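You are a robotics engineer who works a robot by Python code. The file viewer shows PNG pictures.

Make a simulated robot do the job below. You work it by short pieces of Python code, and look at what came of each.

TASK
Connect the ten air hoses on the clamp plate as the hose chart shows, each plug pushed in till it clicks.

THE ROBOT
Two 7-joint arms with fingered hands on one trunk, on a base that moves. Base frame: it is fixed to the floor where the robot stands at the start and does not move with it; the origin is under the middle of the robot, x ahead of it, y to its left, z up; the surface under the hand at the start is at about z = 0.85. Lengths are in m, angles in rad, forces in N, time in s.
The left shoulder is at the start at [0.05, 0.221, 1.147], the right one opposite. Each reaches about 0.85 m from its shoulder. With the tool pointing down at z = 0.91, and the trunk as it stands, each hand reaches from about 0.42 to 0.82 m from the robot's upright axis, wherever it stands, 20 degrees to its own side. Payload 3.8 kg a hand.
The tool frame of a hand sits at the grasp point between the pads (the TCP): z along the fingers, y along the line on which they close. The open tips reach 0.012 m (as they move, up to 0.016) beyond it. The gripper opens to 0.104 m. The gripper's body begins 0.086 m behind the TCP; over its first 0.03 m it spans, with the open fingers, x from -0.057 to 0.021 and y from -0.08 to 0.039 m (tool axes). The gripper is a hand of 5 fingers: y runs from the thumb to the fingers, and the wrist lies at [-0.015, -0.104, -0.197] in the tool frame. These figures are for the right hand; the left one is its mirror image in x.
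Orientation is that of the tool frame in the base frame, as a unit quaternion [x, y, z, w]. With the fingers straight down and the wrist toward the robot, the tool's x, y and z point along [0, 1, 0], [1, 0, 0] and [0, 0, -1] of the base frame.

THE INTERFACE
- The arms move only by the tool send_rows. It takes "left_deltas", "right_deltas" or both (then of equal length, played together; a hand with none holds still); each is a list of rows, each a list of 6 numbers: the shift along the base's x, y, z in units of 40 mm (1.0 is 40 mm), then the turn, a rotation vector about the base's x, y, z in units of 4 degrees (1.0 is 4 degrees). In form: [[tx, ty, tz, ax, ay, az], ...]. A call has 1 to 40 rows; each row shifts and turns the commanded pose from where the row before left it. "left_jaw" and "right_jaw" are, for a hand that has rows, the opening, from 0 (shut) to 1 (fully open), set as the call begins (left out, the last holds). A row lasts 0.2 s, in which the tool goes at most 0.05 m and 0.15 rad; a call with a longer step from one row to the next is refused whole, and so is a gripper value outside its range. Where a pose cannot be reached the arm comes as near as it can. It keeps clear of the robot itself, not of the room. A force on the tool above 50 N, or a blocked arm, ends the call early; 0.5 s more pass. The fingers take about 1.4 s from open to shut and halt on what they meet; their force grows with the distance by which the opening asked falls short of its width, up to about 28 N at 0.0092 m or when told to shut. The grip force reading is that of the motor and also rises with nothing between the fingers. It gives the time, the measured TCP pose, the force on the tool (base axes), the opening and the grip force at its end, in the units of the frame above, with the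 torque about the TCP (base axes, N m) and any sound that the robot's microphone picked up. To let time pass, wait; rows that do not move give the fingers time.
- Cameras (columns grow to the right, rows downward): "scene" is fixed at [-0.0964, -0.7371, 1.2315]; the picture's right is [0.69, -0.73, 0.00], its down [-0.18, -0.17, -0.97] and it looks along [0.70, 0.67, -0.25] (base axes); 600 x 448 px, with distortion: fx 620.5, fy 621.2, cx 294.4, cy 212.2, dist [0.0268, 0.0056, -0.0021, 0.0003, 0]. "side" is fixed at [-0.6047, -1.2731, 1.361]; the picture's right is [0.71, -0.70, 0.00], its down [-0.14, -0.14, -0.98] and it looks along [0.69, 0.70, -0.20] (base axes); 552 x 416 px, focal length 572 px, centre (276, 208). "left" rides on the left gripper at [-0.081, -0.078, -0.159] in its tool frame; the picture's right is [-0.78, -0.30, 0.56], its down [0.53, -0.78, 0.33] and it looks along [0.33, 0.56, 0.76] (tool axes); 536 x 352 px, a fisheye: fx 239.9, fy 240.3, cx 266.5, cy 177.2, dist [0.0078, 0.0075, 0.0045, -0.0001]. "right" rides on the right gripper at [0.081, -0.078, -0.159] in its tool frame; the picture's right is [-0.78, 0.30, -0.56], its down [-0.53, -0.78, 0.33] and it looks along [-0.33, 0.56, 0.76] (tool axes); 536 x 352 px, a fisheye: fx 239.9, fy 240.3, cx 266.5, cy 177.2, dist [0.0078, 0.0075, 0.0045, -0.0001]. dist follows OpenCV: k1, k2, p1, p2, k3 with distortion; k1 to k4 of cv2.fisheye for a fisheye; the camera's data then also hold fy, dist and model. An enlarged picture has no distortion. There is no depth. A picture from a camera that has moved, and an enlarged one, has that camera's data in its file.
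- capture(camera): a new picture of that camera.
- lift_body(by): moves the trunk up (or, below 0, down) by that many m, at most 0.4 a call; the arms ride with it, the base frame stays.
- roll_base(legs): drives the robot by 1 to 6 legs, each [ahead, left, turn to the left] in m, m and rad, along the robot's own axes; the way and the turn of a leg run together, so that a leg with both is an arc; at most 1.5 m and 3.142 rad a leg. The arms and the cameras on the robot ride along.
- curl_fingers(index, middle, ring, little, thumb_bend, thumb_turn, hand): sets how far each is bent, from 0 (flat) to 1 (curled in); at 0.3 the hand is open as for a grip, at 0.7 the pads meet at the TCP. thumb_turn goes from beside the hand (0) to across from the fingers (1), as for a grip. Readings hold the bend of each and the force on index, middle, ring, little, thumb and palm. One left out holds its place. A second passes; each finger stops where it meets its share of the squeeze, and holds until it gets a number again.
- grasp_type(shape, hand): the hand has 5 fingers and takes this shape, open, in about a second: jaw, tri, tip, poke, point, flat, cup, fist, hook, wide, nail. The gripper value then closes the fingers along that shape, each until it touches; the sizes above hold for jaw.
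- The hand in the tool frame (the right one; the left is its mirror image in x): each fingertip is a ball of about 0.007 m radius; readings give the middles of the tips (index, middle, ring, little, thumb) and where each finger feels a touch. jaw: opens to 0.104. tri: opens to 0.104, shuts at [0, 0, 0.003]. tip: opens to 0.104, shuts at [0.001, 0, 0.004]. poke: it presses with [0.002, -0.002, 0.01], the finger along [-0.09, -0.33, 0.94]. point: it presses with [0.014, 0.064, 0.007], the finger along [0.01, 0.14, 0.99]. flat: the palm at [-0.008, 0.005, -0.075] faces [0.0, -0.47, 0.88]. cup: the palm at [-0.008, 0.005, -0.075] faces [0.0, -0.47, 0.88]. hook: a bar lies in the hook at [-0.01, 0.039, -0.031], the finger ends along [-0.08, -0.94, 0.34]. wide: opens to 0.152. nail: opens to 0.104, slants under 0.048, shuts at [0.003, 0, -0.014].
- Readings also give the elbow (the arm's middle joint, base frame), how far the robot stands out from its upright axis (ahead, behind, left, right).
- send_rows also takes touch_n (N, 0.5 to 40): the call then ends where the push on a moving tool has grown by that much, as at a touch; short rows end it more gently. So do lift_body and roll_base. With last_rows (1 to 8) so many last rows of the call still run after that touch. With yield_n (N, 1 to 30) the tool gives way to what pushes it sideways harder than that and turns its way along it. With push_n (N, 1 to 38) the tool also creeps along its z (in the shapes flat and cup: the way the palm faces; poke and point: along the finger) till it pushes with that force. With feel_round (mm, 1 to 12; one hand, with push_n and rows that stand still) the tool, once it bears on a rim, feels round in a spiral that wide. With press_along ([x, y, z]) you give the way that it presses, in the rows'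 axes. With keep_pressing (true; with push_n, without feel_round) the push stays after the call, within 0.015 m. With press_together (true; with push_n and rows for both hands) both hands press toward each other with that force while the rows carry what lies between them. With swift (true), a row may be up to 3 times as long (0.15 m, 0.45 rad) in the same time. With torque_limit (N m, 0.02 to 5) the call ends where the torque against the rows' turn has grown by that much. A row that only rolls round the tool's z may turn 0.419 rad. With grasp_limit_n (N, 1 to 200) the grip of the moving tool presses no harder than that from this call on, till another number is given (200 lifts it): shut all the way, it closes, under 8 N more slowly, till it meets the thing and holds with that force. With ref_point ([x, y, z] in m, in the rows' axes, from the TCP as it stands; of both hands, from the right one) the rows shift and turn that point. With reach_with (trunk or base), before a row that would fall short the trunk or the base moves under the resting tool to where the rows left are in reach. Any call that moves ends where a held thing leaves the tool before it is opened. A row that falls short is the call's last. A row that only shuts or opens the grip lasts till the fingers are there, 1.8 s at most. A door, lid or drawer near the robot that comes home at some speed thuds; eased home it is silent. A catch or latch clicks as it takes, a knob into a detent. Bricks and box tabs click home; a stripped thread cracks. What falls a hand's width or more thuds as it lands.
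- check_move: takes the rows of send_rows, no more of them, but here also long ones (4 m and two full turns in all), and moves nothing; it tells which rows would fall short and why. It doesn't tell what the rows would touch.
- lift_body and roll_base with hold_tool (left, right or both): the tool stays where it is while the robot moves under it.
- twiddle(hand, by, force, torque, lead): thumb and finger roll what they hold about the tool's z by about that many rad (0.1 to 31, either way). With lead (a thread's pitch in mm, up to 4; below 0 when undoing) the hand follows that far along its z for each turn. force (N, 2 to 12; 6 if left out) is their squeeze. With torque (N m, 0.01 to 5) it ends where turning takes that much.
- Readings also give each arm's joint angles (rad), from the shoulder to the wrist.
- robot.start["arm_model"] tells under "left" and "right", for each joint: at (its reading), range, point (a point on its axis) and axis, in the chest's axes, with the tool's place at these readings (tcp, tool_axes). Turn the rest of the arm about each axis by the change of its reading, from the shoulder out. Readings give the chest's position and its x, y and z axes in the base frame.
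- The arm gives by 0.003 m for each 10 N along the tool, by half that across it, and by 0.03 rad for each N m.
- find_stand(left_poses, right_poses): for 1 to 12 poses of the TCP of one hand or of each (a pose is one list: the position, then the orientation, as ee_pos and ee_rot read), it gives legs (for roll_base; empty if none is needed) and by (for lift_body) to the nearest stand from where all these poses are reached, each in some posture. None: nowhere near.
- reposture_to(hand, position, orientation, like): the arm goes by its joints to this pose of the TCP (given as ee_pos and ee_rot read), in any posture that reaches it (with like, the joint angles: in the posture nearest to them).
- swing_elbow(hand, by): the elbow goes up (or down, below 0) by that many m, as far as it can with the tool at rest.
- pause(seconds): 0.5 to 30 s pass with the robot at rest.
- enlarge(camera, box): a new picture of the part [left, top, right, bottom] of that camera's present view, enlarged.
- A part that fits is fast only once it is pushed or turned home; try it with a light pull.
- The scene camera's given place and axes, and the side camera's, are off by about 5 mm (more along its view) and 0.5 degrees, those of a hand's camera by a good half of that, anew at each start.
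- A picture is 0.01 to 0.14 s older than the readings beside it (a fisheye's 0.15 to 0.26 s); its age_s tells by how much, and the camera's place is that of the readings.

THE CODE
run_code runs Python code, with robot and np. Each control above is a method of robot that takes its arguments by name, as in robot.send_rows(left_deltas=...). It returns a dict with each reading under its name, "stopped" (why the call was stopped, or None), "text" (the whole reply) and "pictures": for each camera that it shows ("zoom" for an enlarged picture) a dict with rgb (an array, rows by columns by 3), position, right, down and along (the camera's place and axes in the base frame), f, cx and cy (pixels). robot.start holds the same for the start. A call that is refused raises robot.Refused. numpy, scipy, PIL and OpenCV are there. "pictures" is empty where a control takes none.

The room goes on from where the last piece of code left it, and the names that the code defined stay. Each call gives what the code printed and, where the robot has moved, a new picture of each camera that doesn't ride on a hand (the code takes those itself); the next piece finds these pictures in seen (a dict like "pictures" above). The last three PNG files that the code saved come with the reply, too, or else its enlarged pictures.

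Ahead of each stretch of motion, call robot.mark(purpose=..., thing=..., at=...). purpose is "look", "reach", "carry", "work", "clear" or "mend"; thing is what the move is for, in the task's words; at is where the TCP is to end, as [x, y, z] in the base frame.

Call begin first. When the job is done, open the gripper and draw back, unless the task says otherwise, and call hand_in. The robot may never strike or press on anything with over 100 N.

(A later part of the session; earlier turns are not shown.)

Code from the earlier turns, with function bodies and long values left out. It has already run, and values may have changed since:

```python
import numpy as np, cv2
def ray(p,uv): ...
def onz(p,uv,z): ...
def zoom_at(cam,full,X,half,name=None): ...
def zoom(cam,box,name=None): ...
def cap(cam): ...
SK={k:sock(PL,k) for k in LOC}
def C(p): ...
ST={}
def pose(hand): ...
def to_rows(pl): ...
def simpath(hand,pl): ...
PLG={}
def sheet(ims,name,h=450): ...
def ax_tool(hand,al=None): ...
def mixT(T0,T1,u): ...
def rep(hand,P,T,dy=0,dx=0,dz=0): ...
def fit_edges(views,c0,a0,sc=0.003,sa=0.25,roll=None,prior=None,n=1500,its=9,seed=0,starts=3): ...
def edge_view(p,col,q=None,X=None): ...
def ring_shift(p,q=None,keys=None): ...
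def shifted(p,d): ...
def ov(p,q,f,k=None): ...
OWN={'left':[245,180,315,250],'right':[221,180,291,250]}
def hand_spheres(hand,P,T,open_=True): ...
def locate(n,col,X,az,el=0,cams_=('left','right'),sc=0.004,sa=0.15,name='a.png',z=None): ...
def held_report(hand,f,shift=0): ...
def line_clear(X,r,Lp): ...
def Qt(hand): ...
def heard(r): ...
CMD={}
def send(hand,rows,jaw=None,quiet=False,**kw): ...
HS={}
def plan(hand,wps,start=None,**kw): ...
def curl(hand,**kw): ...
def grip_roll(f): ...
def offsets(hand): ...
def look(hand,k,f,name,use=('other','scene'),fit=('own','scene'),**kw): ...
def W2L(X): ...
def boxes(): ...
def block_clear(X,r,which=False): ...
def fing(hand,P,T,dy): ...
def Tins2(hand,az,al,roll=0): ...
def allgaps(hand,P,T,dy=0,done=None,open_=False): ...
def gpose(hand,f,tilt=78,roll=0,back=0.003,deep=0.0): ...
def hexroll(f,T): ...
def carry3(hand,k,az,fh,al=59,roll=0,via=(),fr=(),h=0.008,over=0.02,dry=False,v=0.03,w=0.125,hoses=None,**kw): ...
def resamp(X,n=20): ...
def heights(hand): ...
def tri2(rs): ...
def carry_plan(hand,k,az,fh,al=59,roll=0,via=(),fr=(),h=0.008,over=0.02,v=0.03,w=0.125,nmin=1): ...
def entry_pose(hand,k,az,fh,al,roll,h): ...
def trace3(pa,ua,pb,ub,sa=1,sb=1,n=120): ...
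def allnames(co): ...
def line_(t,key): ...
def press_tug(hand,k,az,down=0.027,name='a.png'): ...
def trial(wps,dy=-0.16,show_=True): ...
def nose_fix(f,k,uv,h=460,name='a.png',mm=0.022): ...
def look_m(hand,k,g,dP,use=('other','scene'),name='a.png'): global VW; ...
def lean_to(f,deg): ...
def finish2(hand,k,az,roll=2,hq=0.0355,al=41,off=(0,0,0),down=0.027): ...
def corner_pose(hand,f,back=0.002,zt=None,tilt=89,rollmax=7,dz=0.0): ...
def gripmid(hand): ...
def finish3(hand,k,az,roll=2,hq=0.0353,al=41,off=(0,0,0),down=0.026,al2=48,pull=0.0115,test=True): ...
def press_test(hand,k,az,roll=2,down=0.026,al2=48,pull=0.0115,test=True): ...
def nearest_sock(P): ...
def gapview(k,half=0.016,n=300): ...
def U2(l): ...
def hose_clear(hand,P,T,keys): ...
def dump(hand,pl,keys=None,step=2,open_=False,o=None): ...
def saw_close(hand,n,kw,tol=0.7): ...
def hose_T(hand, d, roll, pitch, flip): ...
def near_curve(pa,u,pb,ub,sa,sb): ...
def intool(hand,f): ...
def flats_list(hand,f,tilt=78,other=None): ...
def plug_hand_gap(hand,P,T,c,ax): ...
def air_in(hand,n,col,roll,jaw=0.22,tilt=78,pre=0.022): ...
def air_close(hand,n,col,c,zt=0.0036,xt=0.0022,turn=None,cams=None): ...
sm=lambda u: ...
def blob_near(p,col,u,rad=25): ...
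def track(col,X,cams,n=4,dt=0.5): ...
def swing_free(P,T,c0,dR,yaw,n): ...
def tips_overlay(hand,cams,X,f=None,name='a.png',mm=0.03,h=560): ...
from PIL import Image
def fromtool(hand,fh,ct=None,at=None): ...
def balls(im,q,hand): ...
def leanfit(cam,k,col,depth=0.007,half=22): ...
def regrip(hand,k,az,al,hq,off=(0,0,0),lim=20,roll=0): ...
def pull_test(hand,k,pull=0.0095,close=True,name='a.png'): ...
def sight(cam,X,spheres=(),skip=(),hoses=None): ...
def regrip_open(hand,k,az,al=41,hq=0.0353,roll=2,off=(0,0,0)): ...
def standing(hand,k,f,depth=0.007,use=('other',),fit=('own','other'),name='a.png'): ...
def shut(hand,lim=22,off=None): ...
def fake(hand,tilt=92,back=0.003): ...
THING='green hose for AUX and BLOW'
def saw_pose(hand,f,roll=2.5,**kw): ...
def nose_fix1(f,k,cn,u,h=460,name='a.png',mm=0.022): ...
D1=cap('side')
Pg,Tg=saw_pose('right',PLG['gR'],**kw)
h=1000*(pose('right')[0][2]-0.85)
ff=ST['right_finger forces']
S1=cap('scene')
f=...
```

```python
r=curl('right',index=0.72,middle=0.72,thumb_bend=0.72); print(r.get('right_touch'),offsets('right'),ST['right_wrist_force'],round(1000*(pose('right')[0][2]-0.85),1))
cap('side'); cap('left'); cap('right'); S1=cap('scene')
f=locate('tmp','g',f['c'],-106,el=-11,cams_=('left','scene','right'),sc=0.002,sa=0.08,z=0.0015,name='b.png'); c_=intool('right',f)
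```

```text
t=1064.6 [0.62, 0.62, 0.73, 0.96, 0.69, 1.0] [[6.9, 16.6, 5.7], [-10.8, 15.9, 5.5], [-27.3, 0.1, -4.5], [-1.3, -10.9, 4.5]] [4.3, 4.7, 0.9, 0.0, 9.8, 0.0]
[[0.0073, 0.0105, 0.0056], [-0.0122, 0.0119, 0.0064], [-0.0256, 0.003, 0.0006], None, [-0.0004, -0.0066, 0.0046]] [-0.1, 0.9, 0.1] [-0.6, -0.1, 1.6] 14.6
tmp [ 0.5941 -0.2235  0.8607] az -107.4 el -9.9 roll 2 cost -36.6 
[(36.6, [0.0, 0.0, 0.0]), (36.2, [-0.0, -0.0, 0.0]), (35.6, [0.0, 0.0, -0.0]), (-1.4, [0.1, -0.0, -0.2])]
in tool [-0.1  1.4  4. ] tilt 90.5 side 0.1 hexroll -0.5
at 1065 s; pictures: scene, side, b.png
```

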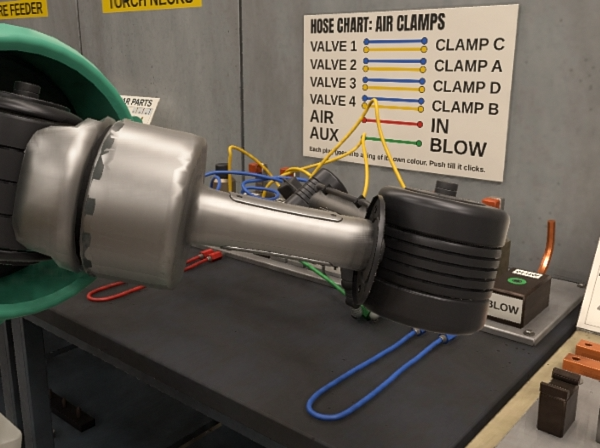

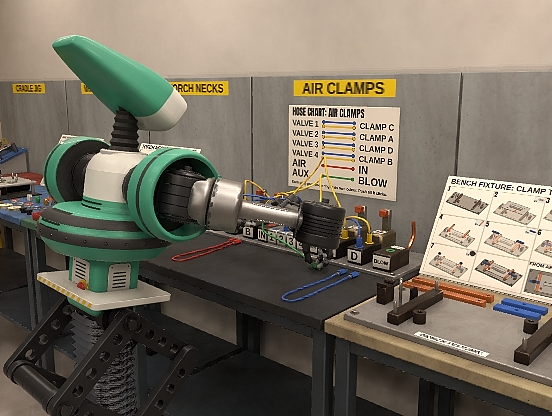

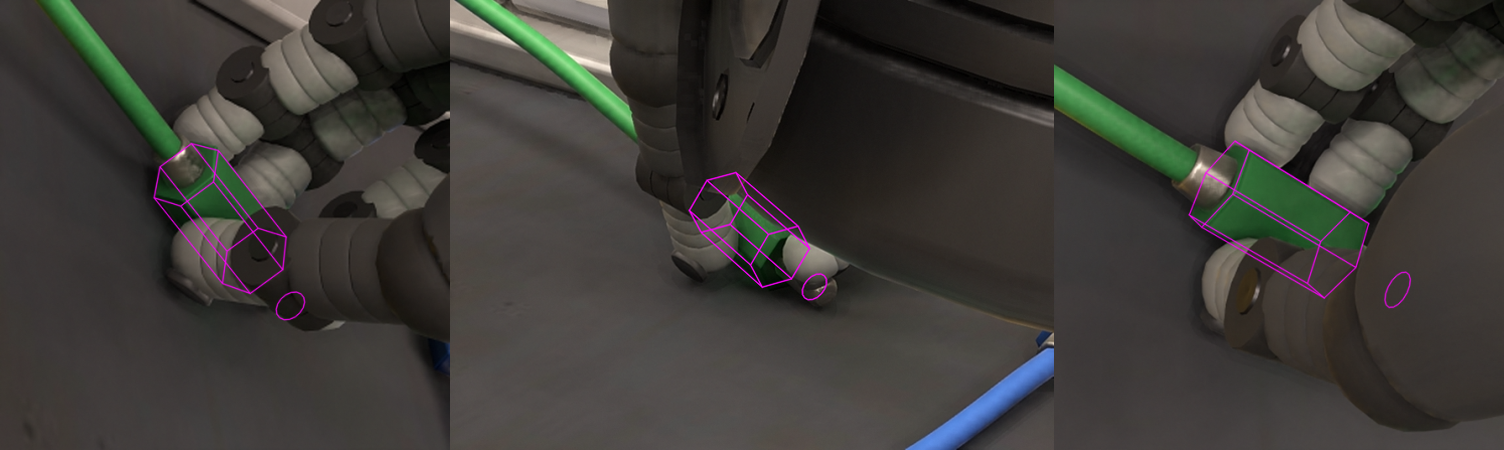

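```python
def lift_fit(hand,col,cams,al=90,steps=(3,6,10,14,12,5),dx=(0,0)):
    P,T=pose(hand); robot.mark(purpose='carry',thing=THING,at=list(map(float,P+[dx[0],dx[1],sum(steps)/1000]))); s=sum(steps)
    r=send(hand,[[dx[0]*d/s/0.04,dx[1]*d/s/0.04,d/40,0,0,0] for d in steps],jaw=0.0,grasp_limit_n=20); print(r.get(hand+'_touch'),offsets(hand) if r.get(hand+'_touch') else None,r['stopped'])
    global S1; cap('side'); cap('right'); cap('left'); S1=cap('scene')
    P,T=pose(hand); a0=T@ax_tool(hand,al); c0=P+T@Qt(hand)+0.002*a0
    f=locate('tmp',col,c0,np.degrees(np.arctan2(a0[1],a0[0])),el=np.degrees(np.arcsin(a0[2])),cams_=cams,sc=0.002,sa=0.1); held_report(hand,f); print('roll',round(grip_roll(f),1)); return f
fh=lift_fit('right','g',('right','left','scene'))
K='BLOW_g'
camL=C(cap('left'))['position']
for az_ in (45,55,65,75):
    Pe,Te=entry_pose('right',K,az_,fh,64,4,0.009); SR=hand_spheres('right',Pe,Te,open_=False); X=SK[K]+[0,0,0.008]
    print(az_,allgaps('right',*entry_pose('right',K,az_,fh,64,4,-0.003),0.002),rep('right',Pe,Te),'left',sight(camL,X,[SR,hand_spheres('left',*pose('left'))]),'scene',sight(S1['position'],X,[SR]),'side',sight(D1['position'],X,[SR]))
```

```text
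t=1066.3 ee_pos=[0.5928, -0.2245, 0.9145] wrist_force=[-0.6, -0.1, -1.3] finger forces=[8.1, 6.4, 0.0, 0.0, 15.4, 0.0] tips [[8.7, 15.4, 4.6], [-8.8, 16.8, 3.3], [1.5, -10.7, 4.0]] ['stops so far: 1, the hardest at 55 N']
[[0.0079, 0.0108, 0.0043], [-0.0103, 0.012, 0.0065], None, None, [0.0011, -0.0064, 0.0039]] [-0.3, 3.2, -0.1] None
tmp [ 0.5955 -0.2235  0.9093] az -103.1 el -12.7 roll 57 cost -40.3 
[(40.3, [0.0, 0.0, 0.0]), (39.3, [0.7, 0.2, -0.5]), (37.0, [-0.1, 0.2, 0.1]), (5.3, [0.3, 0.4, -0.1])]
held: centre [0.8 2.  5.5] tilt 87.5 side 4.4 alts [(40.3, [0.0, 0.0, 0.0]), (39.3, [0.7, 0.2, -0.5]), (37.0, [-0.1, 0.2, 0.1]), (5.3, [0.3, 0.4, -0.1])]
roll -6.9
45 [ 8 -1 57 62] ([0.84, 0.9, -0.73, 1.55, 0.35, -0.5, 2.0], 0.97, [0.22, -0.54, 1.01]) left [10 62 21 24] scene [-15  85  92] side [ -9  95 102]
55 [ 8  2 58 64] ([1.07, 1.01, -1.05, 1.45, 0.78, -0.25, 1.72], 1.06, [0.22, -0.55, 1.05]) left [ 9 62 21 24] scene [-24  85  92] side [ -8  95 102]
65 [ 8  7 60 66] ([0.82, 0.81, -0.53, 1.3, 1.51, -0.5, 0.64], 1.21, [0.23, -0.52, 1.0]) left [ 8 62 21 24] scene [-8 85 92] side [ -9  95 102]
75 [ 8  7 62 68] ([0.95, 0.8, -0.62, 1.11, 1.93, -0.65, 0.2], 0.93, [0.25, -0.52, 1.01]) left [ 8 62 21 24] scene [ 8 85 92] side [  0  95 102]
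at 1066 s; pictures: scene, side, a.png
```

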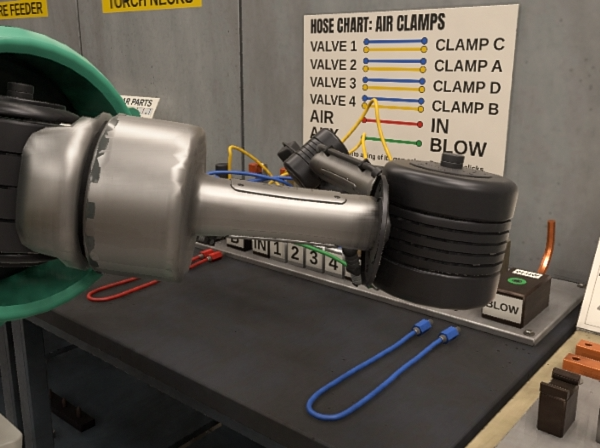

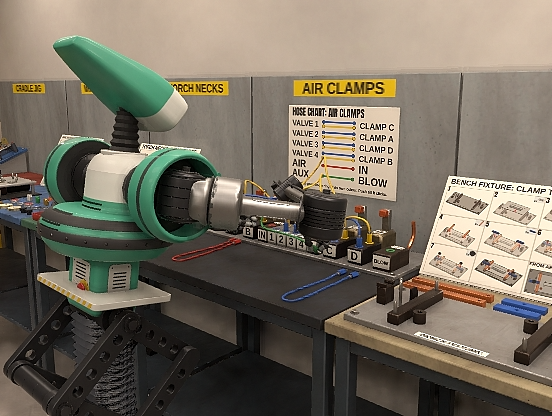

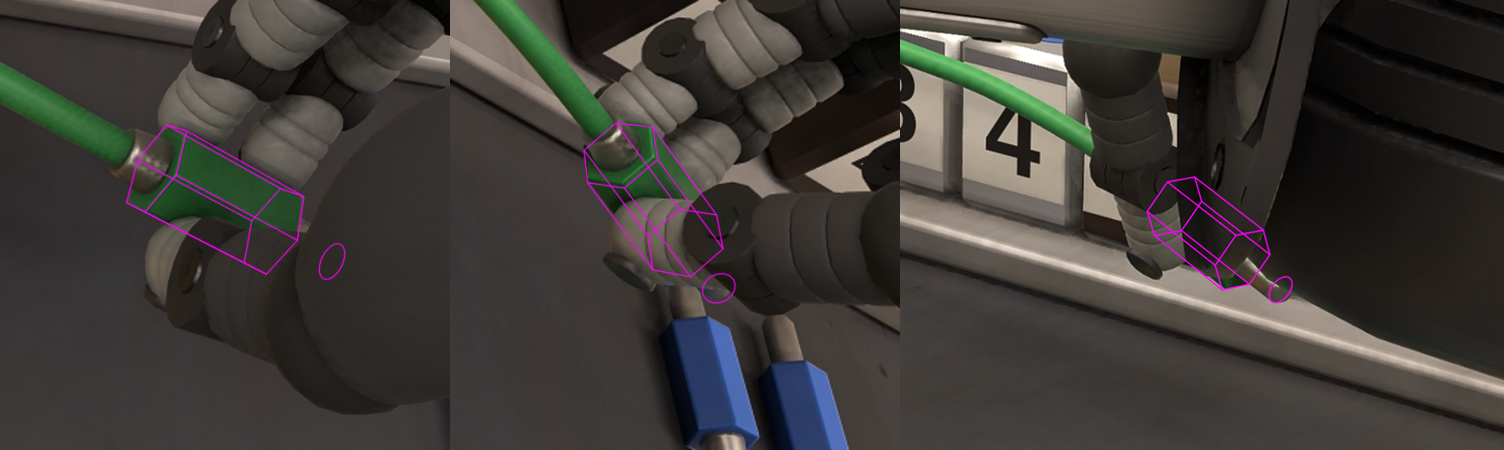

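```python
fh=dict(fh); fh['ct']=np.array([0.0003,0.0025,0.0048]); fh['at']=ax_tool('right',88)
for az_ in (48,66):
    via=[(0.615,-0.27,0.975),(0.69,-0.385,0.99)]; fr=[Tins2('right',(74+az_)/2+4,25),Tins2('right',az_,55,4)]
    pl=carry_plan('right',K,az_,fh,al=62,roll=4,via=via,fr=fr,h=0.009,over=0.018,v=0.028,w=0.11)
    o=simpath('right',pl); print(az_,len(o),max(x[1] for x in o)); print(np.round([x[0] for x in o[::2]],2)); print([allgaps('right',p_,t_,0.002).min() for p_,t_ in pl[0]])
```

```text
48 14 8.204388713153176e-05
[[ 1.51  0.84 -1.45  1.91  0.77 -1.31  1.54]
 [ 1.51  0.95 -1.37  1.92  0.86 -1.22  1.56]
 [ 1.47  1.06 -1.31  1.91  0.87 -1.06  1.63]
 [ 1.4   1.15 -1.28  1.87  0.78 -0.85  1.77]
 [ 1.31  1.19 -1.25  1.79  0.65 -0.66  1.96]
 [ 1.23  1.1  -1.21  1.62  0.49 -0.49  2.13]
 [ 1.17  1.02 -1.18  1.51  0.38 -0.41  2.2 ]]
[np.int64(49), np.int64(52), np.int64(61), np.int64(54), np.int64(45), np.int64(40), np.int64(40), np.int64(52), np.int64(60), np.int64(53), np.int64(37), np.int64(23), np.int64(13), np.int64(10)]
66 13 0.00011358513318505564
[[ 1.51  0.85 -1.45  1.91  0.78 -1.29  1.52]
 [ 1.51  0.98 -1.36  1.9   0.93 -1.13  1.43]
 [ 1.47  1.1  -1.3   1.83  1.07 -0.89  1.34]
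 [ 1.39  1.18 -1.27  1.72  1.2  -0.61  1.26]
 [ 1.32  1.16 -1.25  1.54  1.5  -0.38  1.02]
 [ 1.21  1.02 -1.15  1.32  1.84 -0.3   0.65]
 [ 1.16  0.98 -1.11  1.28  1.9  -0.3   0.56]]
[np.int64(49), np.int64(52), np.int64(58), np.int64(52), np.int64(42), np.int64(38), np.int64(42), np.int64(59), np.int64(54), np.int64(41), np.int64(25), np.int64(16), np.int64(13)]
at 1066 s; pictures: none, as the robot has not moved
```

```python
AZ=50
via=[(0.612,-0.27,0.975),(0.685,-0.385,0.99)]; fr=[Tins2('right',66,25),Tins2('right',AZ,55,4)]
r=carry3('right',K,AZ,fh,al=61,roll=4,via=via,fr=fr,h=0.009,over=0.018,v=0.025,w=0.1); print(r['stopped'],heard(r),r.get('right_touch'),offsets('right') if r.get('right_touch') else None)
cap('side'); cap('left'); cap('right'); S1=cap('scene'); D1=cap('side')
f=look('right',K,fh,'a.png',use=('other','scene','side'),fit=('own','other'))
Image.fromarray(np.hstack([cap('left')['rgb'],cap('right')['rgb']])).save('b.png')
```

```text
t=1069.8 ee_pos=[0.7381, -0.3728, 0.9529] wrist_force=[-0.2, 0.2, -0.7] finger forces=[0.0, 0.1, 0.0, 0.0, 0.0, 0.0] tips [[9.4, 7.0, 4.3], [-8.8, 8.1, 3.3], [0.4, -3.7, 3.1]] ['stops so far: 1, the hardest at 55 N', 'stopped in row 15 (right hand): the held thing left the tool; the commanded pose is now the measured one']
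stopped in row 15 (right hand): the held thing left the tool; the commanded pose is now the measured one [] None None
held: centre [-3.8  1.8  2.1] tilt 85.2 side -5.6 alts [(-12.6, [0.0, 0.0, 0.0]), (-15.3, [0.5, -0.4, 0.3])]
own shift [-0.3  0.2] 176 other [-0.3  1.2] 196 | tip - socket (mm) [-0.6  6.3 12.4] lean (deg) [-16.6 -16.7]
at 1071 s; pictures: scene, side, a.png, b.png
```

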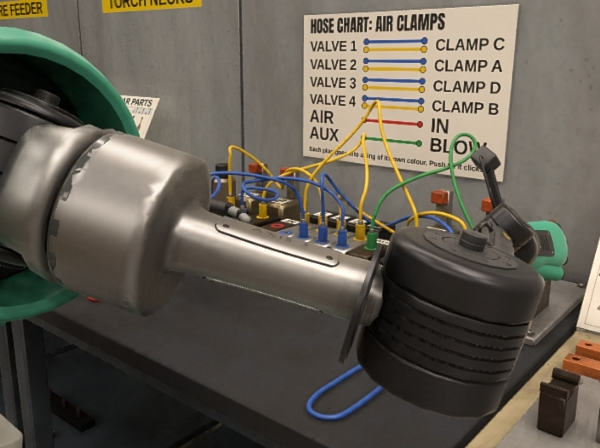

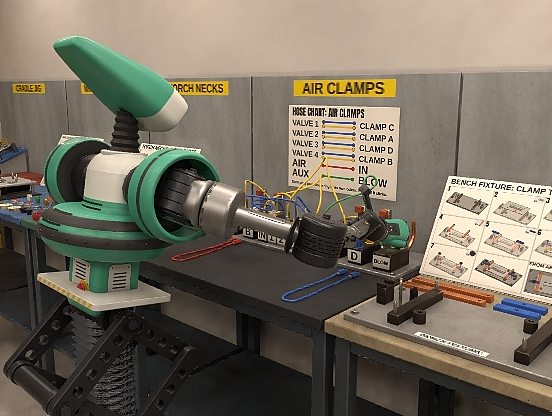

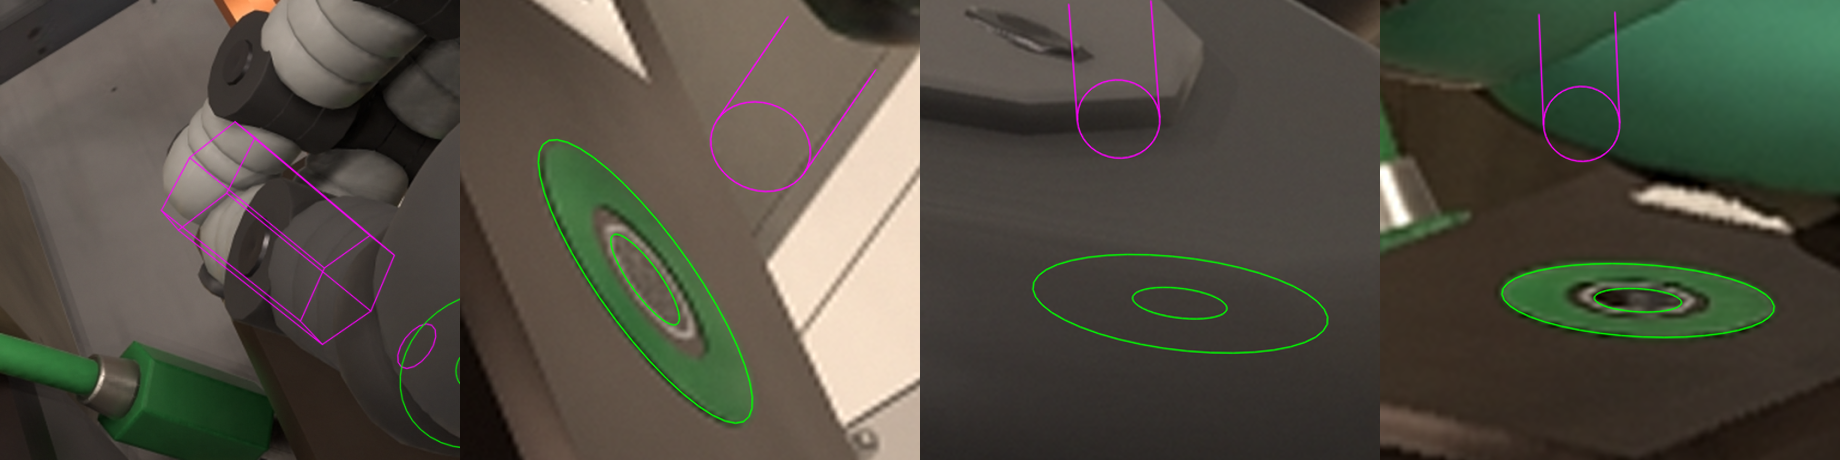

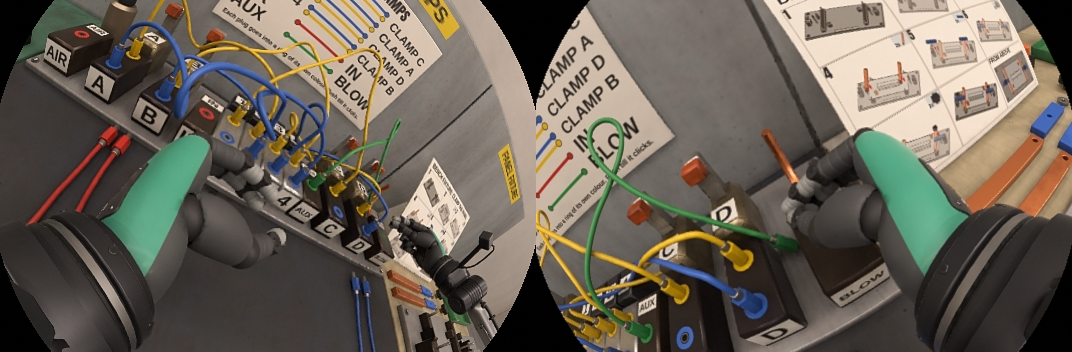

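```python
pr=zoom('right',[0,80,300,350]); pl_=zoom('left',[290,100,450,290]); ps=zoom('scene',[340,110,560,290]); pd=zoom('side',[300,150,420,270])
sheet([pr,pl_],'a.png',700); sheet([ps,pd],'b.png',600)
print([p['rgb'].shape for p in (pr,pl_,ps,pd)])
```

```text
[(536, 536, 3), (536, 536, 3), (447, 600, 3), (416, 552, 3)]
at 1071 s; pictures: a.png, b.png
```

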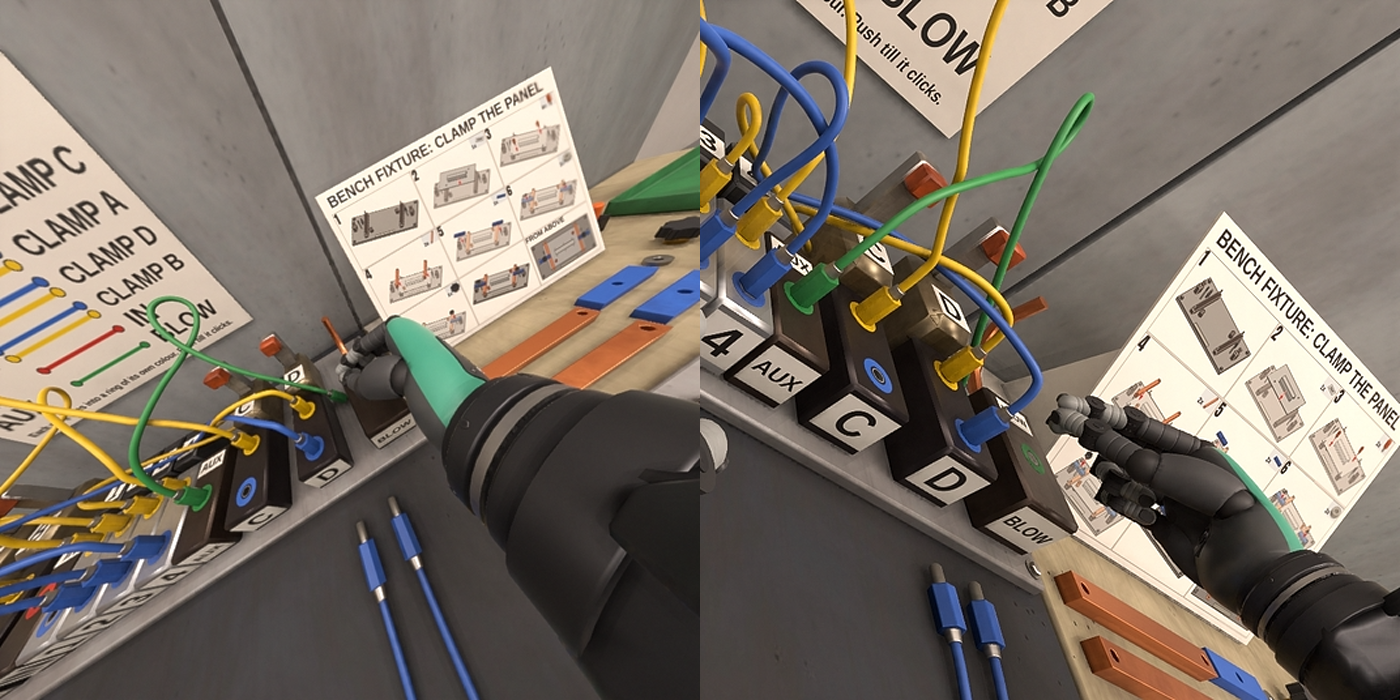

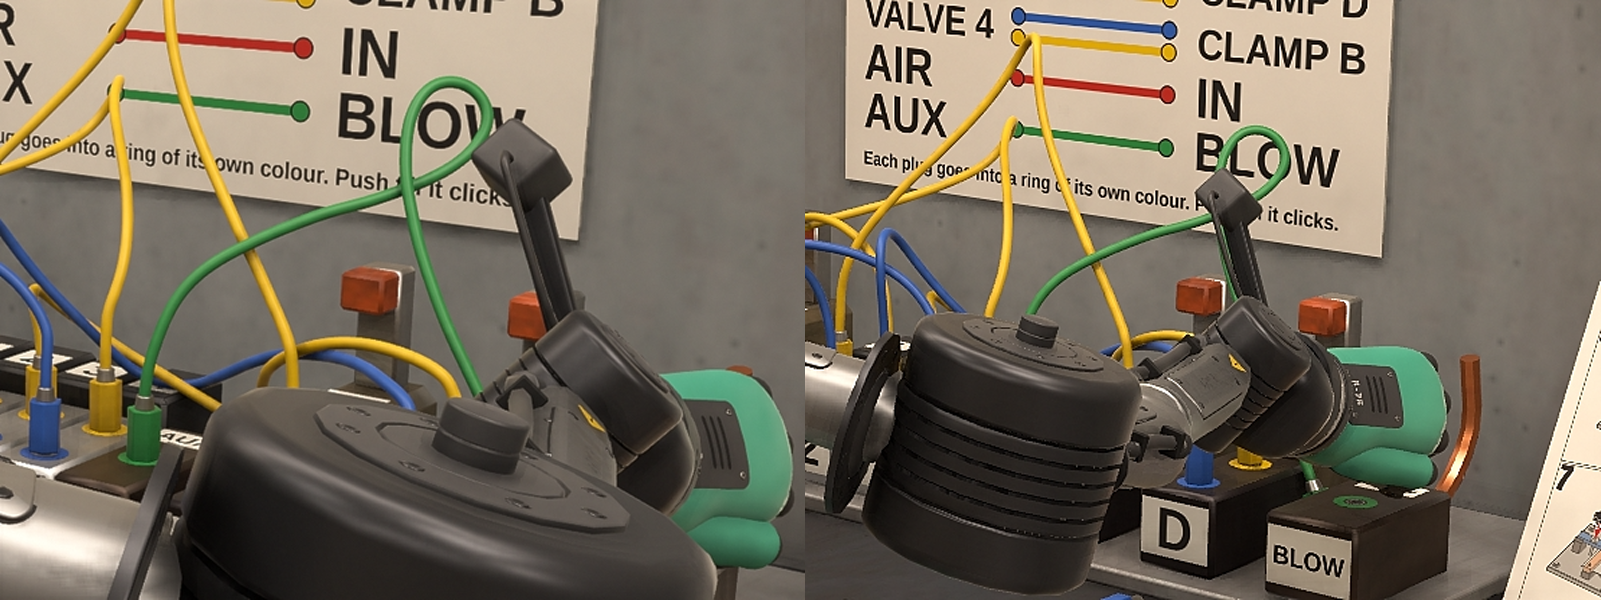

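```python
fr_=C(cap('right')); o1,d1=ray(fr_,(785-536,243)); print(onz(fr_,(785-536,243),0.89))
pa=zoom('right',[215,210,285,280]); pb=zoom_at('side',C(D1),np.array([0.76,-0.34,0.915]),34)
sheet([pa,pb],'a.png',620); print(pa['rgb'].shape,pb['rgb'].shape)
s=536/700
HG=trace3(pr,[(180,497),(150,482),(133,450),(145,410),(178,365),(192,335),(183,308),(162,298),(150,312),(158,335),(190,357),(240,372),(290,387),(322,393)],pl_,[(838-700,262),(865-700,243),(905-700,210),(960-700,186),(1030-700,168),(1065-700,145),(1090-700,110),(1088-700,95),(1068-700,118),(1040-700,170),(1012-700,245),(990-700,305),(975-700,345),(962-700,388)],s,s)
print(np.round(HG[::10],3))
```

```text
[ 0.7697733  -0.34063968  0.89      ]
(536, 536, 3) (416, 552, 3)
len 0.483 mean miss 0.0010
[[ 0.718 -0.143  0.945]
 [ 0.724 -0.145  0.971]
 [ 0.735 -0.154  0.998]
 [ 0.75  -0.174  1.02 ]
 [ 0.77  -0.198  1.033]
 [ 0.796 -0.222  1.042]
 [ 0.823 -0.245  1.062]
 [ 0.839 -0.246  1.091]
 [ 0.819 -0.226  1.084]
 [ 0.8   -0.229  1.054]
 [ 0.791 -0.244  1.027]
 [ 0.785 -0.266  0.995]
 [ 0.778 -0.288  0.962]
 [ 0.772 -0.313  0.925]]
at 1071 s; pictures: a.png
```

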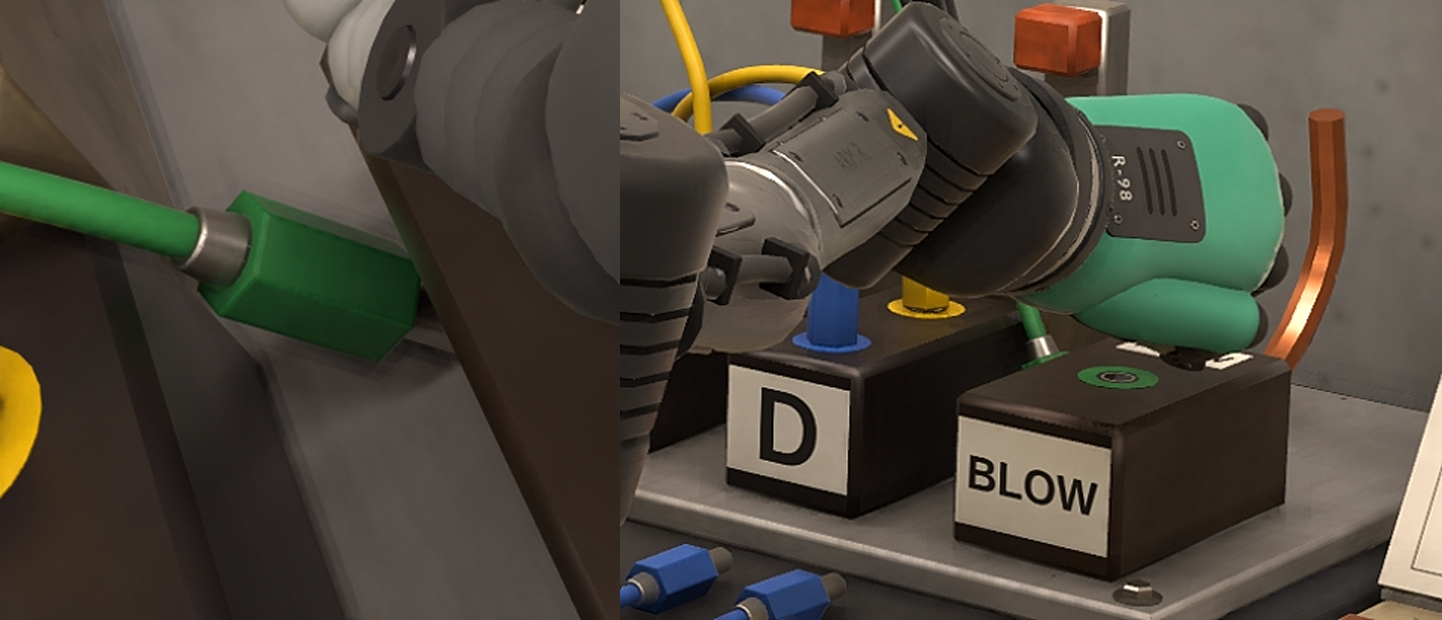

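```python
d_,n_=ring_shift(zoom('right',[150,200,370,350])); print(d_,n_)
qa=shifted(pa,d_); X=np.array([0.768,-0.340,0.887]); a0=np.array([-0.1,-0.58,-0.81]); a0/=np.linalg.norm(a0)
sb=552/ (1442-620) ; sa=536/620
fer,e=tri2([ray(qa,np.array([200,240])*sa),ray(C(pb),np.array([1041-620,341])*416/620)]); print('ferrule top',np.round(fer,4),e)
f=fit_edges([edge_view(pa,'g',qa,X)],fer+0.02*a0,a0,sc=0.002,sa=0.12,its=14,starts=4,n=1300,prior=lambda Cn,F:0.5*(np.linalg.norm(Cn-fer,axis=1)-0.0205)**2/0.001**2+0.5*((Cn[:,2]-0.887)/0.003)**2)
print(np.round(f['c'],4),np.round(f['ax'],3),'tip',np.round(f['tip'],4),'local',np.round(W2L(np.array([f['c'],f['tip']])),4),f['alts'])
sheet([ov(pa,qa,f),ov(pb,C(pb),f)],'a.png',600); PLG['gG']=f
```

```text
[-0.00027603  0.00056388  0.        ] 154
ferrule top [ 0.7732 -0.3319  0.9041] [7.048179902770451e-06, 7.048179902960105e-06]
[ 0.7731 -0.3398  0.8868] [-0.073 -0.465 -0.882] tip [ 0.7712 -0.3524  0.8629] local [[ 0.0679 -0.3055  0.8868]
 [ 0.0653 -0.3179  0.8629]] [(33.3, [0.0, 0.0, 0.0]), (32.9, [-0.0, 0.0, 0.0]), (31.8, [-0.2, -0.1, -0.0]), (9.2, [-0.3, -0.2, -0.0])]
at 1071 s; pictures: a.png
```

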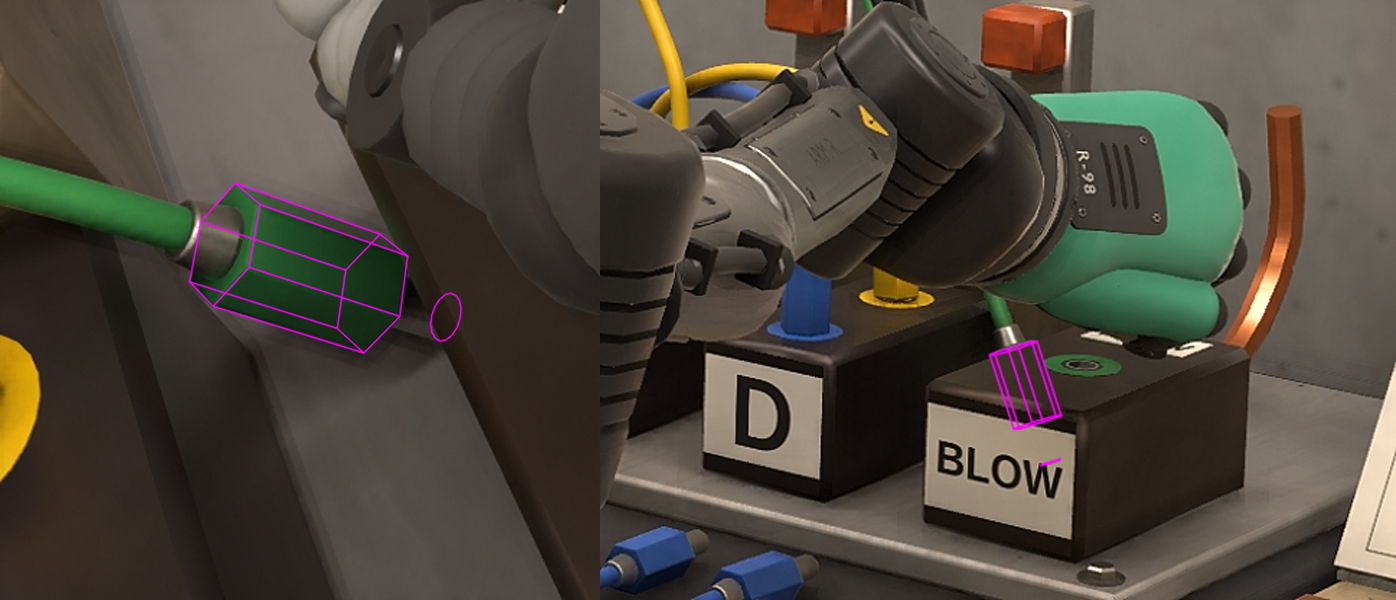

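```python
f=PLG['gG']; HS['g']=HG[::4]
for tilt in (32,38,44,50):
  for ro in (-20,-10,0,10,20):
    for bk in (0.004,):
        Pg,Tg=gpose('right',f,tilt,ro,back=bk); b=rep('right',Pg,Tg); Xf,rf=fing('right',Pg,Tg,0.007)
        print(tilt,ro,'hexroll %.0f'%hexroll(f,Tg),'z',np.round(Tg[:,2],2),allgaps('right',Pg,Tg,0.007),block_clear(Xf,rf,which=True)[1:],hose_clear('right',Pg,Tg,['3Dy','3Db','g']),b and (b[0],b[1]))
```

```text
32 -20 hexroll -14 z [-0.17  0.07 -0.98] [ -4 -18  27  33] (15, 6) [35, 54, 15] None
32 -10 hexroll -24 z [-0.08  0.07 -0.99] [  2 -18  24  29] (15, 8) [31, 46, 14] ([1.57, 0.32, -1.31, 0.47, 1.3, -0.98, 0.17], 0.43)
32 0 hexroll 26 z [ 0.01  0.07 -1.  ] [  7 -11  21  26] (15, 3) [28, 37, 13] ([1.57, 0.46, -1.45, 0.77, 1.16, -0.93, 0.59], 0.73)
32 10 hexroll 16 z [ 0.1   0.05 -0.99] [ 4 -5 18 21] (18, 13) [25, 27, 13] ([1.54, 0.51, -1.44, 0.93, 0.91, -0.96, 0.92], 0.89)
32 20 hexroll 6 z [ 0.19  0.01 -0.98] [ 1 -2 14 11] (18, 13) [21, 17, 12] ([1.5, 0.52, -1.41, 1.02, 0.69, -1.04, 1.2], 0.92)
38 -20 hexroll -14 z [-0.19  0.17 -0.97] [ -1 -19  29  39] (15, 3) [39, 58, 17] None
38 -10 hexroll -24 z [-0.08  0.18 -0.98] [  4 -18  26  36] (15, 3) [36, 51, 16] ([1.53, 0.31, -1.11, 0.42, 1.26, -0.99, 0.1], 0.38)
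38 0 hexroll 26 z [ 0.03  0.17 -0.99] [  4 -11  23  33] (20, 25) [33, 42, 15] ([1.56, 0.5, -1.43, 0.79, 1.26, -0.87, 0.56], 0.75)
38 10 hexroll 16 z [ 0.13  0.15 -0.98] [ 3 -5 20 26] (20, 25) [30, 32, 14] ([1.45, 0.55, -1.27, 0.97, 0.89, -0.93, 0.89], 0.93)
38 20 hexroll 6 z [ 0.23  0.11 -0.97] [ 1 -2 16 14] (18, 13) [27, 22, 14] ([1.47, 0.58, -1.39, 1.08, 0.71, -0.95, 1.24], 0.98)
44 -20 hexroll -14 z [-0.2   0.27 -0.94] [  0 -22  30  43] (15, 3) [43, 62, 19] None
44 -10 hexroll -24 z [-0.08  0.28 -0.96] [  0 -20  28  41] (20, 25) [41, 55, 18] ([1.53, 0.3, -1.04, 0.34, 1.34, -0.99, 0.02], 0.31)
44 0 hexroll 26 z [ 0.04  0.27 -0.96] [ -3 -15  25  38] (20, 25) [38, 46, 17] ([1.33, 0.45, -0.87, 0.79, 0.96, -0.98, 0.43], 0.76)
44 10 hexroll 16 z [ 0.16  0.24 -0.96] [-5 -6 22 31] (20, 25) [35, 36, 16] ([1.5, 0.61, -1.42, 1.0, 1.05, -0.8, 0.93], 0.96)
44 20 hexroll 6 z [ 0.27  0.2  -0.94] [-3 -6 19 19] (20, 22) [32, 25, 16] ([1.44, 0.64, -1.37, 1.13, 0.74, -0.86, 1.27], 1.04)
50 -20 hexroll -14 z [-0.21  0.37 -0.91] [ -2 -23  31  47] (20, 25) [47, 65, 20] None
50 -10 hexroll -24 z [-0.08  0.38 -0.92] [ -7 -19  29  45] (20, 25) [44, 59, 20] None
50 0 hexroll 26 z [ 0.06  0.37 -0.93] [-10 -14  27  42] (20, 25) [42, 51, 19] ([1.51, 0.56, -1.37, 0.78, 1.47, -0.78, 0.46], 0.75)
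50 10 hexroll 16 z [ 0.19  0.34 -0.92] [-10  -9  24  38] (20, 25) [40, 41, 18] ([1.48, 0.66, -1.41, 1.01, 1.14, -0.71, 0.91], 0.98)
50 20 hexroll 6 z [ 0.31  0.29 -0.91] [-7 -9 21 26] (20, 22) [37, 30, 17] ([1.41, 0.69, -1.35, 1.16, 0.77, -0.76, 1.3], 1.09)
at 1071 s; pictures: none, as the robot has not moved
```

```python
Pg,Tg=gpose('right',f,36,12,back=0.006); X,r_=hand_spheres('right',Pg,Tg,open_=False)
print(np.round(1000*(X[26:45]-Pg)@Tg).astype(int).tolist(),np.round(1000*r_[26:45]).tolist())
print([(i,round(1000*block_clear(X[i:i+1],r_[i:i+1],which=True)[0]),block_clear(X[i:i+1],r_[i:i+1],which=True)[1]) for i in range(len(X)) if block_clear(X[i:i+1],r_[i:i+1])<0.005])
print(np.round(W2L(X[26:34]),3))
for tilt in (28,32,36,40):
  for ro in (8,14,20,26):
    print(tilt,ro,[allgaps('right',*gpose('right',f,tilt,ro,back=bk),0.006)[:2].tolist() for bk in (0.004,0.007,0.010)])
```

```text
[[-26, 27, -70], [-26, 25, -63], [-26, 23, -56], [-26, 21, -49], [-26, 19, -42], [-26, 17, -35], [-26, 15, -28], [-26, 9, -30], [-26, 3, -31], [-26, -2, -33], [-26, -8, -35], [-26, -8, -42], [-25, -7, -48], [-25, -7, -55], [-46, 22, -70], [-45, 20, -63], [-44, 18, -57], [-44, 16, -50], [-43, 14, -44]] [11.0, 11.0, 10.0, 10.0, 10.0, 9.0, 9.0, 9.0, 8.0, 8.0, 8.0, 8.0, 7.0, 7.0, 11.0, 11.0, 10.0, 10.0, 9.0]
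[(13, 3, 18), (14, 2, 18), (15, 2, 18), (16, 3, 18), (26, -5, 20), (27, -3, 20), (28, -2, 20), (29, 0, 20), (30, 1, 20), (31, 3, 20), (32, 0, 18), (33, 2, 18), (34, 3, 18), (35, 4, 18), (53, 4, 14), (54, 3, 14), (55, 2, 14), (56, 3, 14), (85, 0, 20), (86, 5, 20)]
[[ 0.074 -0.344  0.963]
 [ 0.073 -0.343  0.956]
 [ 0.072 -0.341  0.949]
 [ 0.071 -0.34   0.942]
 [ 0.07  -0.339  0.935]
 [ 0.069 -0.337  0.928]
 [ 0.069 -0.336  0.921]
 [ 0.063 -0.334  0.922]]
28 8 [[4, -2], [5, -1], [6, -2]]
28 14 [[2, -1], [3, -2], [5, -3]]
28 20 [[0, -4], [2, -5], [3, -6]]
28 26 [[-2, -6], [-1, -7], [0, -8]]
32 8 [[4, -6], [5, -5], [7, -3]]
32 14 [[2, -1], [3, -1], [5, -2]]
32 20 [[0, -2], [1, -3], [2, -4]]
32 26 [[-2, -5], [-1, -5], [0, -7]]
36 8 [[4, -8], [5, -8], [7, -7]]
36 14 [[2, -1], [4, -1], [5, -1]]
36 20 [[0, -1], [1, -2], [2, -3]]
36 26 [[-2, -4], [-1, -4], [0, -6]]
40 8 [[0, -7], [2, -7], [3, -7]]
40 14 [[0, -4], [1, -1], [3, 0]]
40 20 [[0, -3], [1, -1], [2, -2]]
40 26 [[-2, -4], [-1, -3], [-1, -4]]
at 1071 s; pictures: none, as the robot has not moved
```

```python
pn=zoom('right',[195,110,315,230]); sheet([pn,pb],'a.png',620); print(HS['nozzle'],W2L(HS['nozzle']))
```

```text
[[0.58020266 0.44512235 0.86      ]
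 [0.58020266 0.44512235 0.94036775]] [[-0.08383398  0.48845651  0.86      ]
 [-0.08383398  0.48845651  0.94036775]]
at 1071 s; pictures: a.png
```

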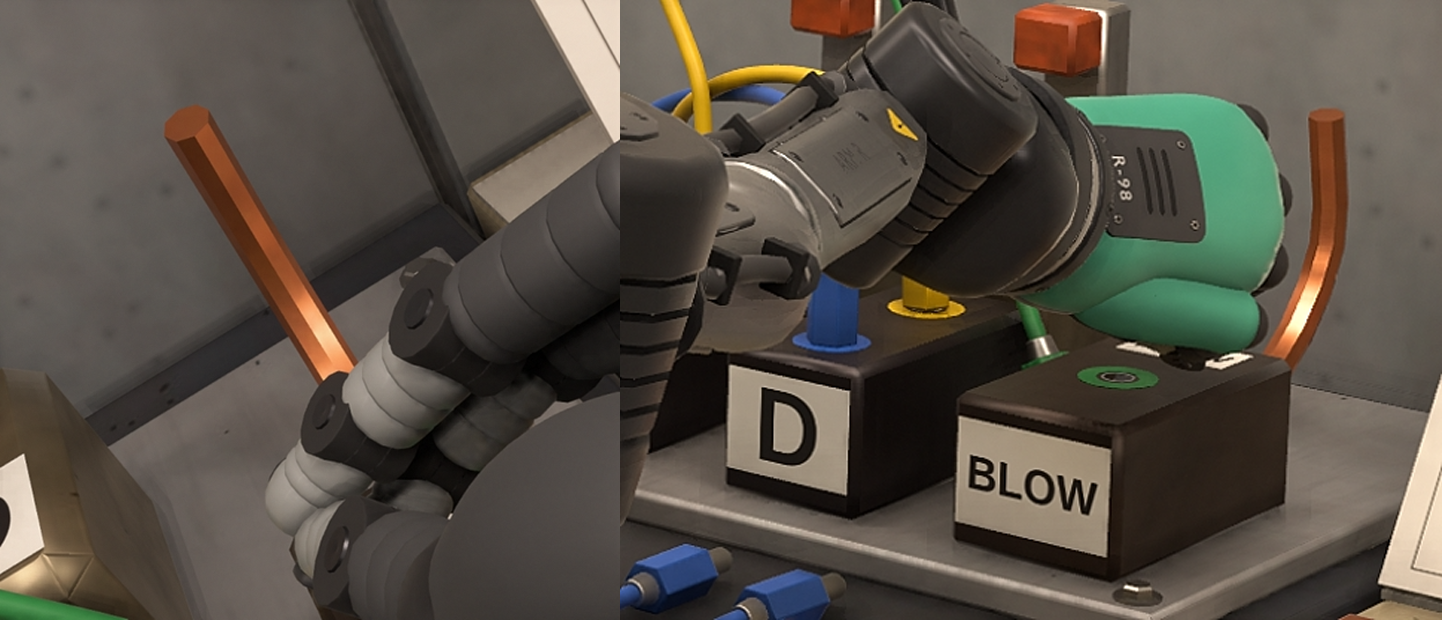

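```python
top,e=tri2([ray(C(pn),np.array([186,124])*536/620),ray(C(pb),np.array([1327-620,113])*416/620)]); print(np.round(top,4),e,np.round(W2L(top[None]),4))
yl=W2L(top[None])[0,1]
def onplane(u):
    o,d=ray(C(pb),np.array([u[0]-620,u[1]])*416/620); ts=np.linspace(1.3,2.0,2000); L_=W2L(o+ts[:,None]*d); i=np.argmin(abs(L_[:,1]-yl)); return o+ts[i]*d
NZ=np.array([onplane(u) for u in ((1327,113),(1330,180),(1328,240),(1308,300),(1283,358))]); print(np.round(W2L(NZ),3))
_boxes0=boxes
def boxes(): return _boxes0()[:-1]
def nozgap(hand,P,T,dy):
    X,r_=hand_spheres(hand,P,T,open_=False); Xf,rf=fing(hand,P,T,dy); return int(1000*(min(line_clear(X,r_,resamp(NZ,20)),line_clear(Xf,rf,resamp(NZ,20)))-0.002))
for tilt in (28,32,36,40,44):
  for ro in (0,5,10,15):
    print(tilt,ro,'hexroll %.0f'%hexroll(f,gpose('right',f,tilt,ro)[1]),[(allgaps('right',*gpose('right',f,tilt,ro,back=bk),0.006)[:2].tolist(),nozgap('right',*gpose('right',f,tilt,ro,back=bk),0.006)) for bk in (0.004,0.007,0.010)])
```

```text
[ 0.8576 -0.3819  0.9744] [0.0004134581144375688, 0.00041345811443748966] [[ 0.1501 -0.3519  0.9744]]
[[ 0.15  -0.352  0.975]
 [ 0.155 -0.352  0.951]
 [ 0.156 -0.352  0.931]
 [ 0.144 -0.352  0.913]
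 [ 0.129 -0.352  0.896]]
28 0 hexroll 26 [([4, 2], 32), ([3, 3], 34), ([2, 3], 36)]
28 5 hexroll 21 [([5, 2], 33), ([6, 1], 35), ([5, 1], 36)]
28 10 hexroll 16 [([3, 1], 34), ([5, -1], 35), ([6, -1], 37)]
28 15 hexroll 11 [([2, -1], 35), ([3, -3], 36), ([4, -3], 38)]
32 0 hexroll 26 [([7, 0], 32), ([5, 2], 33), ([4, 4], 35)]
32 5 hexroll 21 [([5, 0], 32), ([6, 3], 34), ([6, 2], 35)]
32 10 hexroll 16 [([4, 0], 33), ([5, 1], 35), ([6, 0], 36)]
32 15 hexroll 11 [([2, 0], 34), ([3, -1], 36), ([4, -2], 37)]
36 0 hexroll 26 [([7, -2], 30), ([6, 0], 32), ([5, 3], 34)]
36 5 hexroll 21 [([5, -2], 31), ([6, 1], 33), ([7, 3], 34)]
36 10 hexroll 16 [([4, -2], 32), ([5, 1], 34), ([6, 1], 36)]
36 15 hexroll 11 [([2, -1], 34), ([3, 0], 35), ([4, -1], 37)]
40 0 hexroll 26 [([7, -4], 29), ([7, -2], 31), ([5, 1], 33)]
40 5 hexroll 21 [([5, -4], 30), ([7, -2], 32), ([7, 1], 34)]
40 10 hexroll 16 [([4, -4], 32), ([5, -1], 33), ([6, 1], 35)]
40 15 hexroll 11 [([2, -4], 33), ([3, -1], 35), ([4, 0], 36)]
44 0 hexroll 26 [([7, -7], 28), ([7, -4], 30), ([5, -2], 32)]
44 5 hexroll 21 [([6, -7], 29), ([7, -4], 31), ([7, -1], 33)]
44 10 hexroll 16 [([4, -6], 31), ([5, -4], 32), ([6, -1], 34)]
44 15 hexroll 11 [([2, -6], 33), ([3, -3], 34), ([4, -1], 36)]
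at 1071 s; pictures: none, as the robot has not moved
```

```python
Pg,Tg=gpose('right',f,33,4,back=0.006); P,T=pose('right'); print(np.round(Pg,4),np.round(Tg,2))
wps=[(np.array([0.752,-0.362,0.972]),mixT(T,Tg,0.55)),(Pg-0.052*Tg[:,2],Tg),(Pg-0.026*Tg[:,2],Tg,0.012)]
pl=plan('right',wps,v=0.02,w=0.12); o=simpath('right',pl)
for (p_,t_),x in zip(pl[0],o): print(np.round(p_,3),allgaps('right',p_,t_,0.006),nozgap('right',p_,t_,0.006),hose_clear('right',p_,t_,['3Dy','3Db','g']),np.round(x[0],2),round(x[1],4))
for s_ in (0.02,0.013,0.006,0): print(allgaps('right',Pg-s_*Tg[:,2],Tg,0.006))
```

```text
[ 0.7739 -0.3374  0.8956] [[ 0.21  0.98  0.05]
 [ 0.97 -0.22  0.08]
 [ 0.09  0.03 -1.  ]]
[ 0.739 -0.372  0.954] [27 18 54 56] 84 [60, 57, 58] [ 1.24  1.02 -1.24  1.49  0.54 -0.4   2.03] 0.0
[ 0.741 -0.371  0.957] [30 25 55 55] 81 [59, 57, 57] [ 1.35  1.02 -1.34  1.47  0.69 -0.43  1.88] 0.0
[ 0.744 -0.368  0.961] [35 35 55 54] 76 [57, 57, 57] [ 1.46  0.99 -1.43  1.44  0.86 -0.48  1.67] 0.0
[ 0.747 -0.366  0.965] [39 42 55 53] 72 [56, 58, 57] [ 1.55  0.96 -1.49  1.39  0.99 -0.55  1.48] 0.0
[ 0.75  -0.364  0.968] [43 46 54 51] 68 [55, 59, 56] [ 1.61  0.91 -1.52  1.34  1.09 -0.64  1.32] 0.0
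[ 0.753 -0.361  0.969] [44 47 51 48] 64 [52, 58, 52] [ 1.65  0.85 -1.54  1.28  1.15 -0.72  1.18] 0.0
[ 0.758 -0.356  0.965] [41 44 46 44] 58 [46, 56, 45] [ 1.68  0.78 -1.56  1.2   1.19 -0.79  1.06] 0.0
[ 0.762 -0.351  0.959] [31 39 39 39] 52 [40, 53, 36] [ 1.7   0.7  -1.58  1.11  1.21 -0.85  0.95] 0.0
[ 0.767 -0.346  0.952] [22 35 32 34] 45 [35, 50, 28] [ 1.72  0.61 -1.61  1.    1.23 -0.91  0.84] 0.0
[ 0.77  -0.342  0.944] [14 27 27 29] 42 [31, 47, 21] [ 1.72  0.55 -1.62  0.92  1.24 -0.93  0.77] 0.0
[ 0.772 -0.34   0.933] [11 18 24 27] 42 [28, 45, 15] [ 1.71  0.52 -1.63  0.89  1.23 -0.93  0.75] 0.0
[ 0.772 -0.34   0.925] [ 7 12 22 26] 44 [27, 43, 11] [ 1.69  0.52 -1.63  0.88  1.23 -0.91  0.75] 0.0001
[ 0.773 -0.339  0.922] [ 5 10 22 26] 44 [27, 42, 11] [ 1.69  0.52 -1.63  0.88  1.23 -0.91  0.76] 0.0
[ 4  9 21 26]
[ 5  7 20 26]
[ 6  5 20 26]
[ 6  1 19 25]
at 1071 s; pictures: none, as the robot has not moved
```

```python
robot.mark(purpose='mend',thing=THING,at=list(map(float,Pg)))
r=send('right',to_rows(pl),jaw=0.19,grasp_limit_n=200); print(r['stopped'])
cap('side'); cap('right'); S1=cap('scene'); D1=cap('side'); fr_=C(cap('right'))
pa=zoom_at('right',fr_,f['c'],40); pb=zoom_at('side',C(D1),np.array([0.77,-0.34,0.915]),34)
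d_,n_=ring_shift(zoom('right',[150,170,330,350])); print(d_,n_)
sheet([ov(pa,shifted(pa,d_),f),ov(pb,C(pb),f)],'a.png',600)
o_=tips_overlay('right',('side','scene'),pose('right')[0],name='b.png',h=450,mm=0.04)
```

```text
t=1073.8 ee_pos=[0.7731, -0.3394, 0.9202] wrist_force=[0.1, 0.0, -0.7] finger forces=[0.0, 0.6, 0.1, 0.1, 0.0, 0.1] tips [[8.3, 16.2, 4.6], [-8.3, 16.5, 4.6], [0.6, -18.0, 2.9]] ['stops so far: 1, the hardest at 55 N']
None
[ 3.67942867e-05 -8.18363936e-04  0.00000000e+00] 405
at 1074 s; pictures: scene, side, a.png, b.png
```

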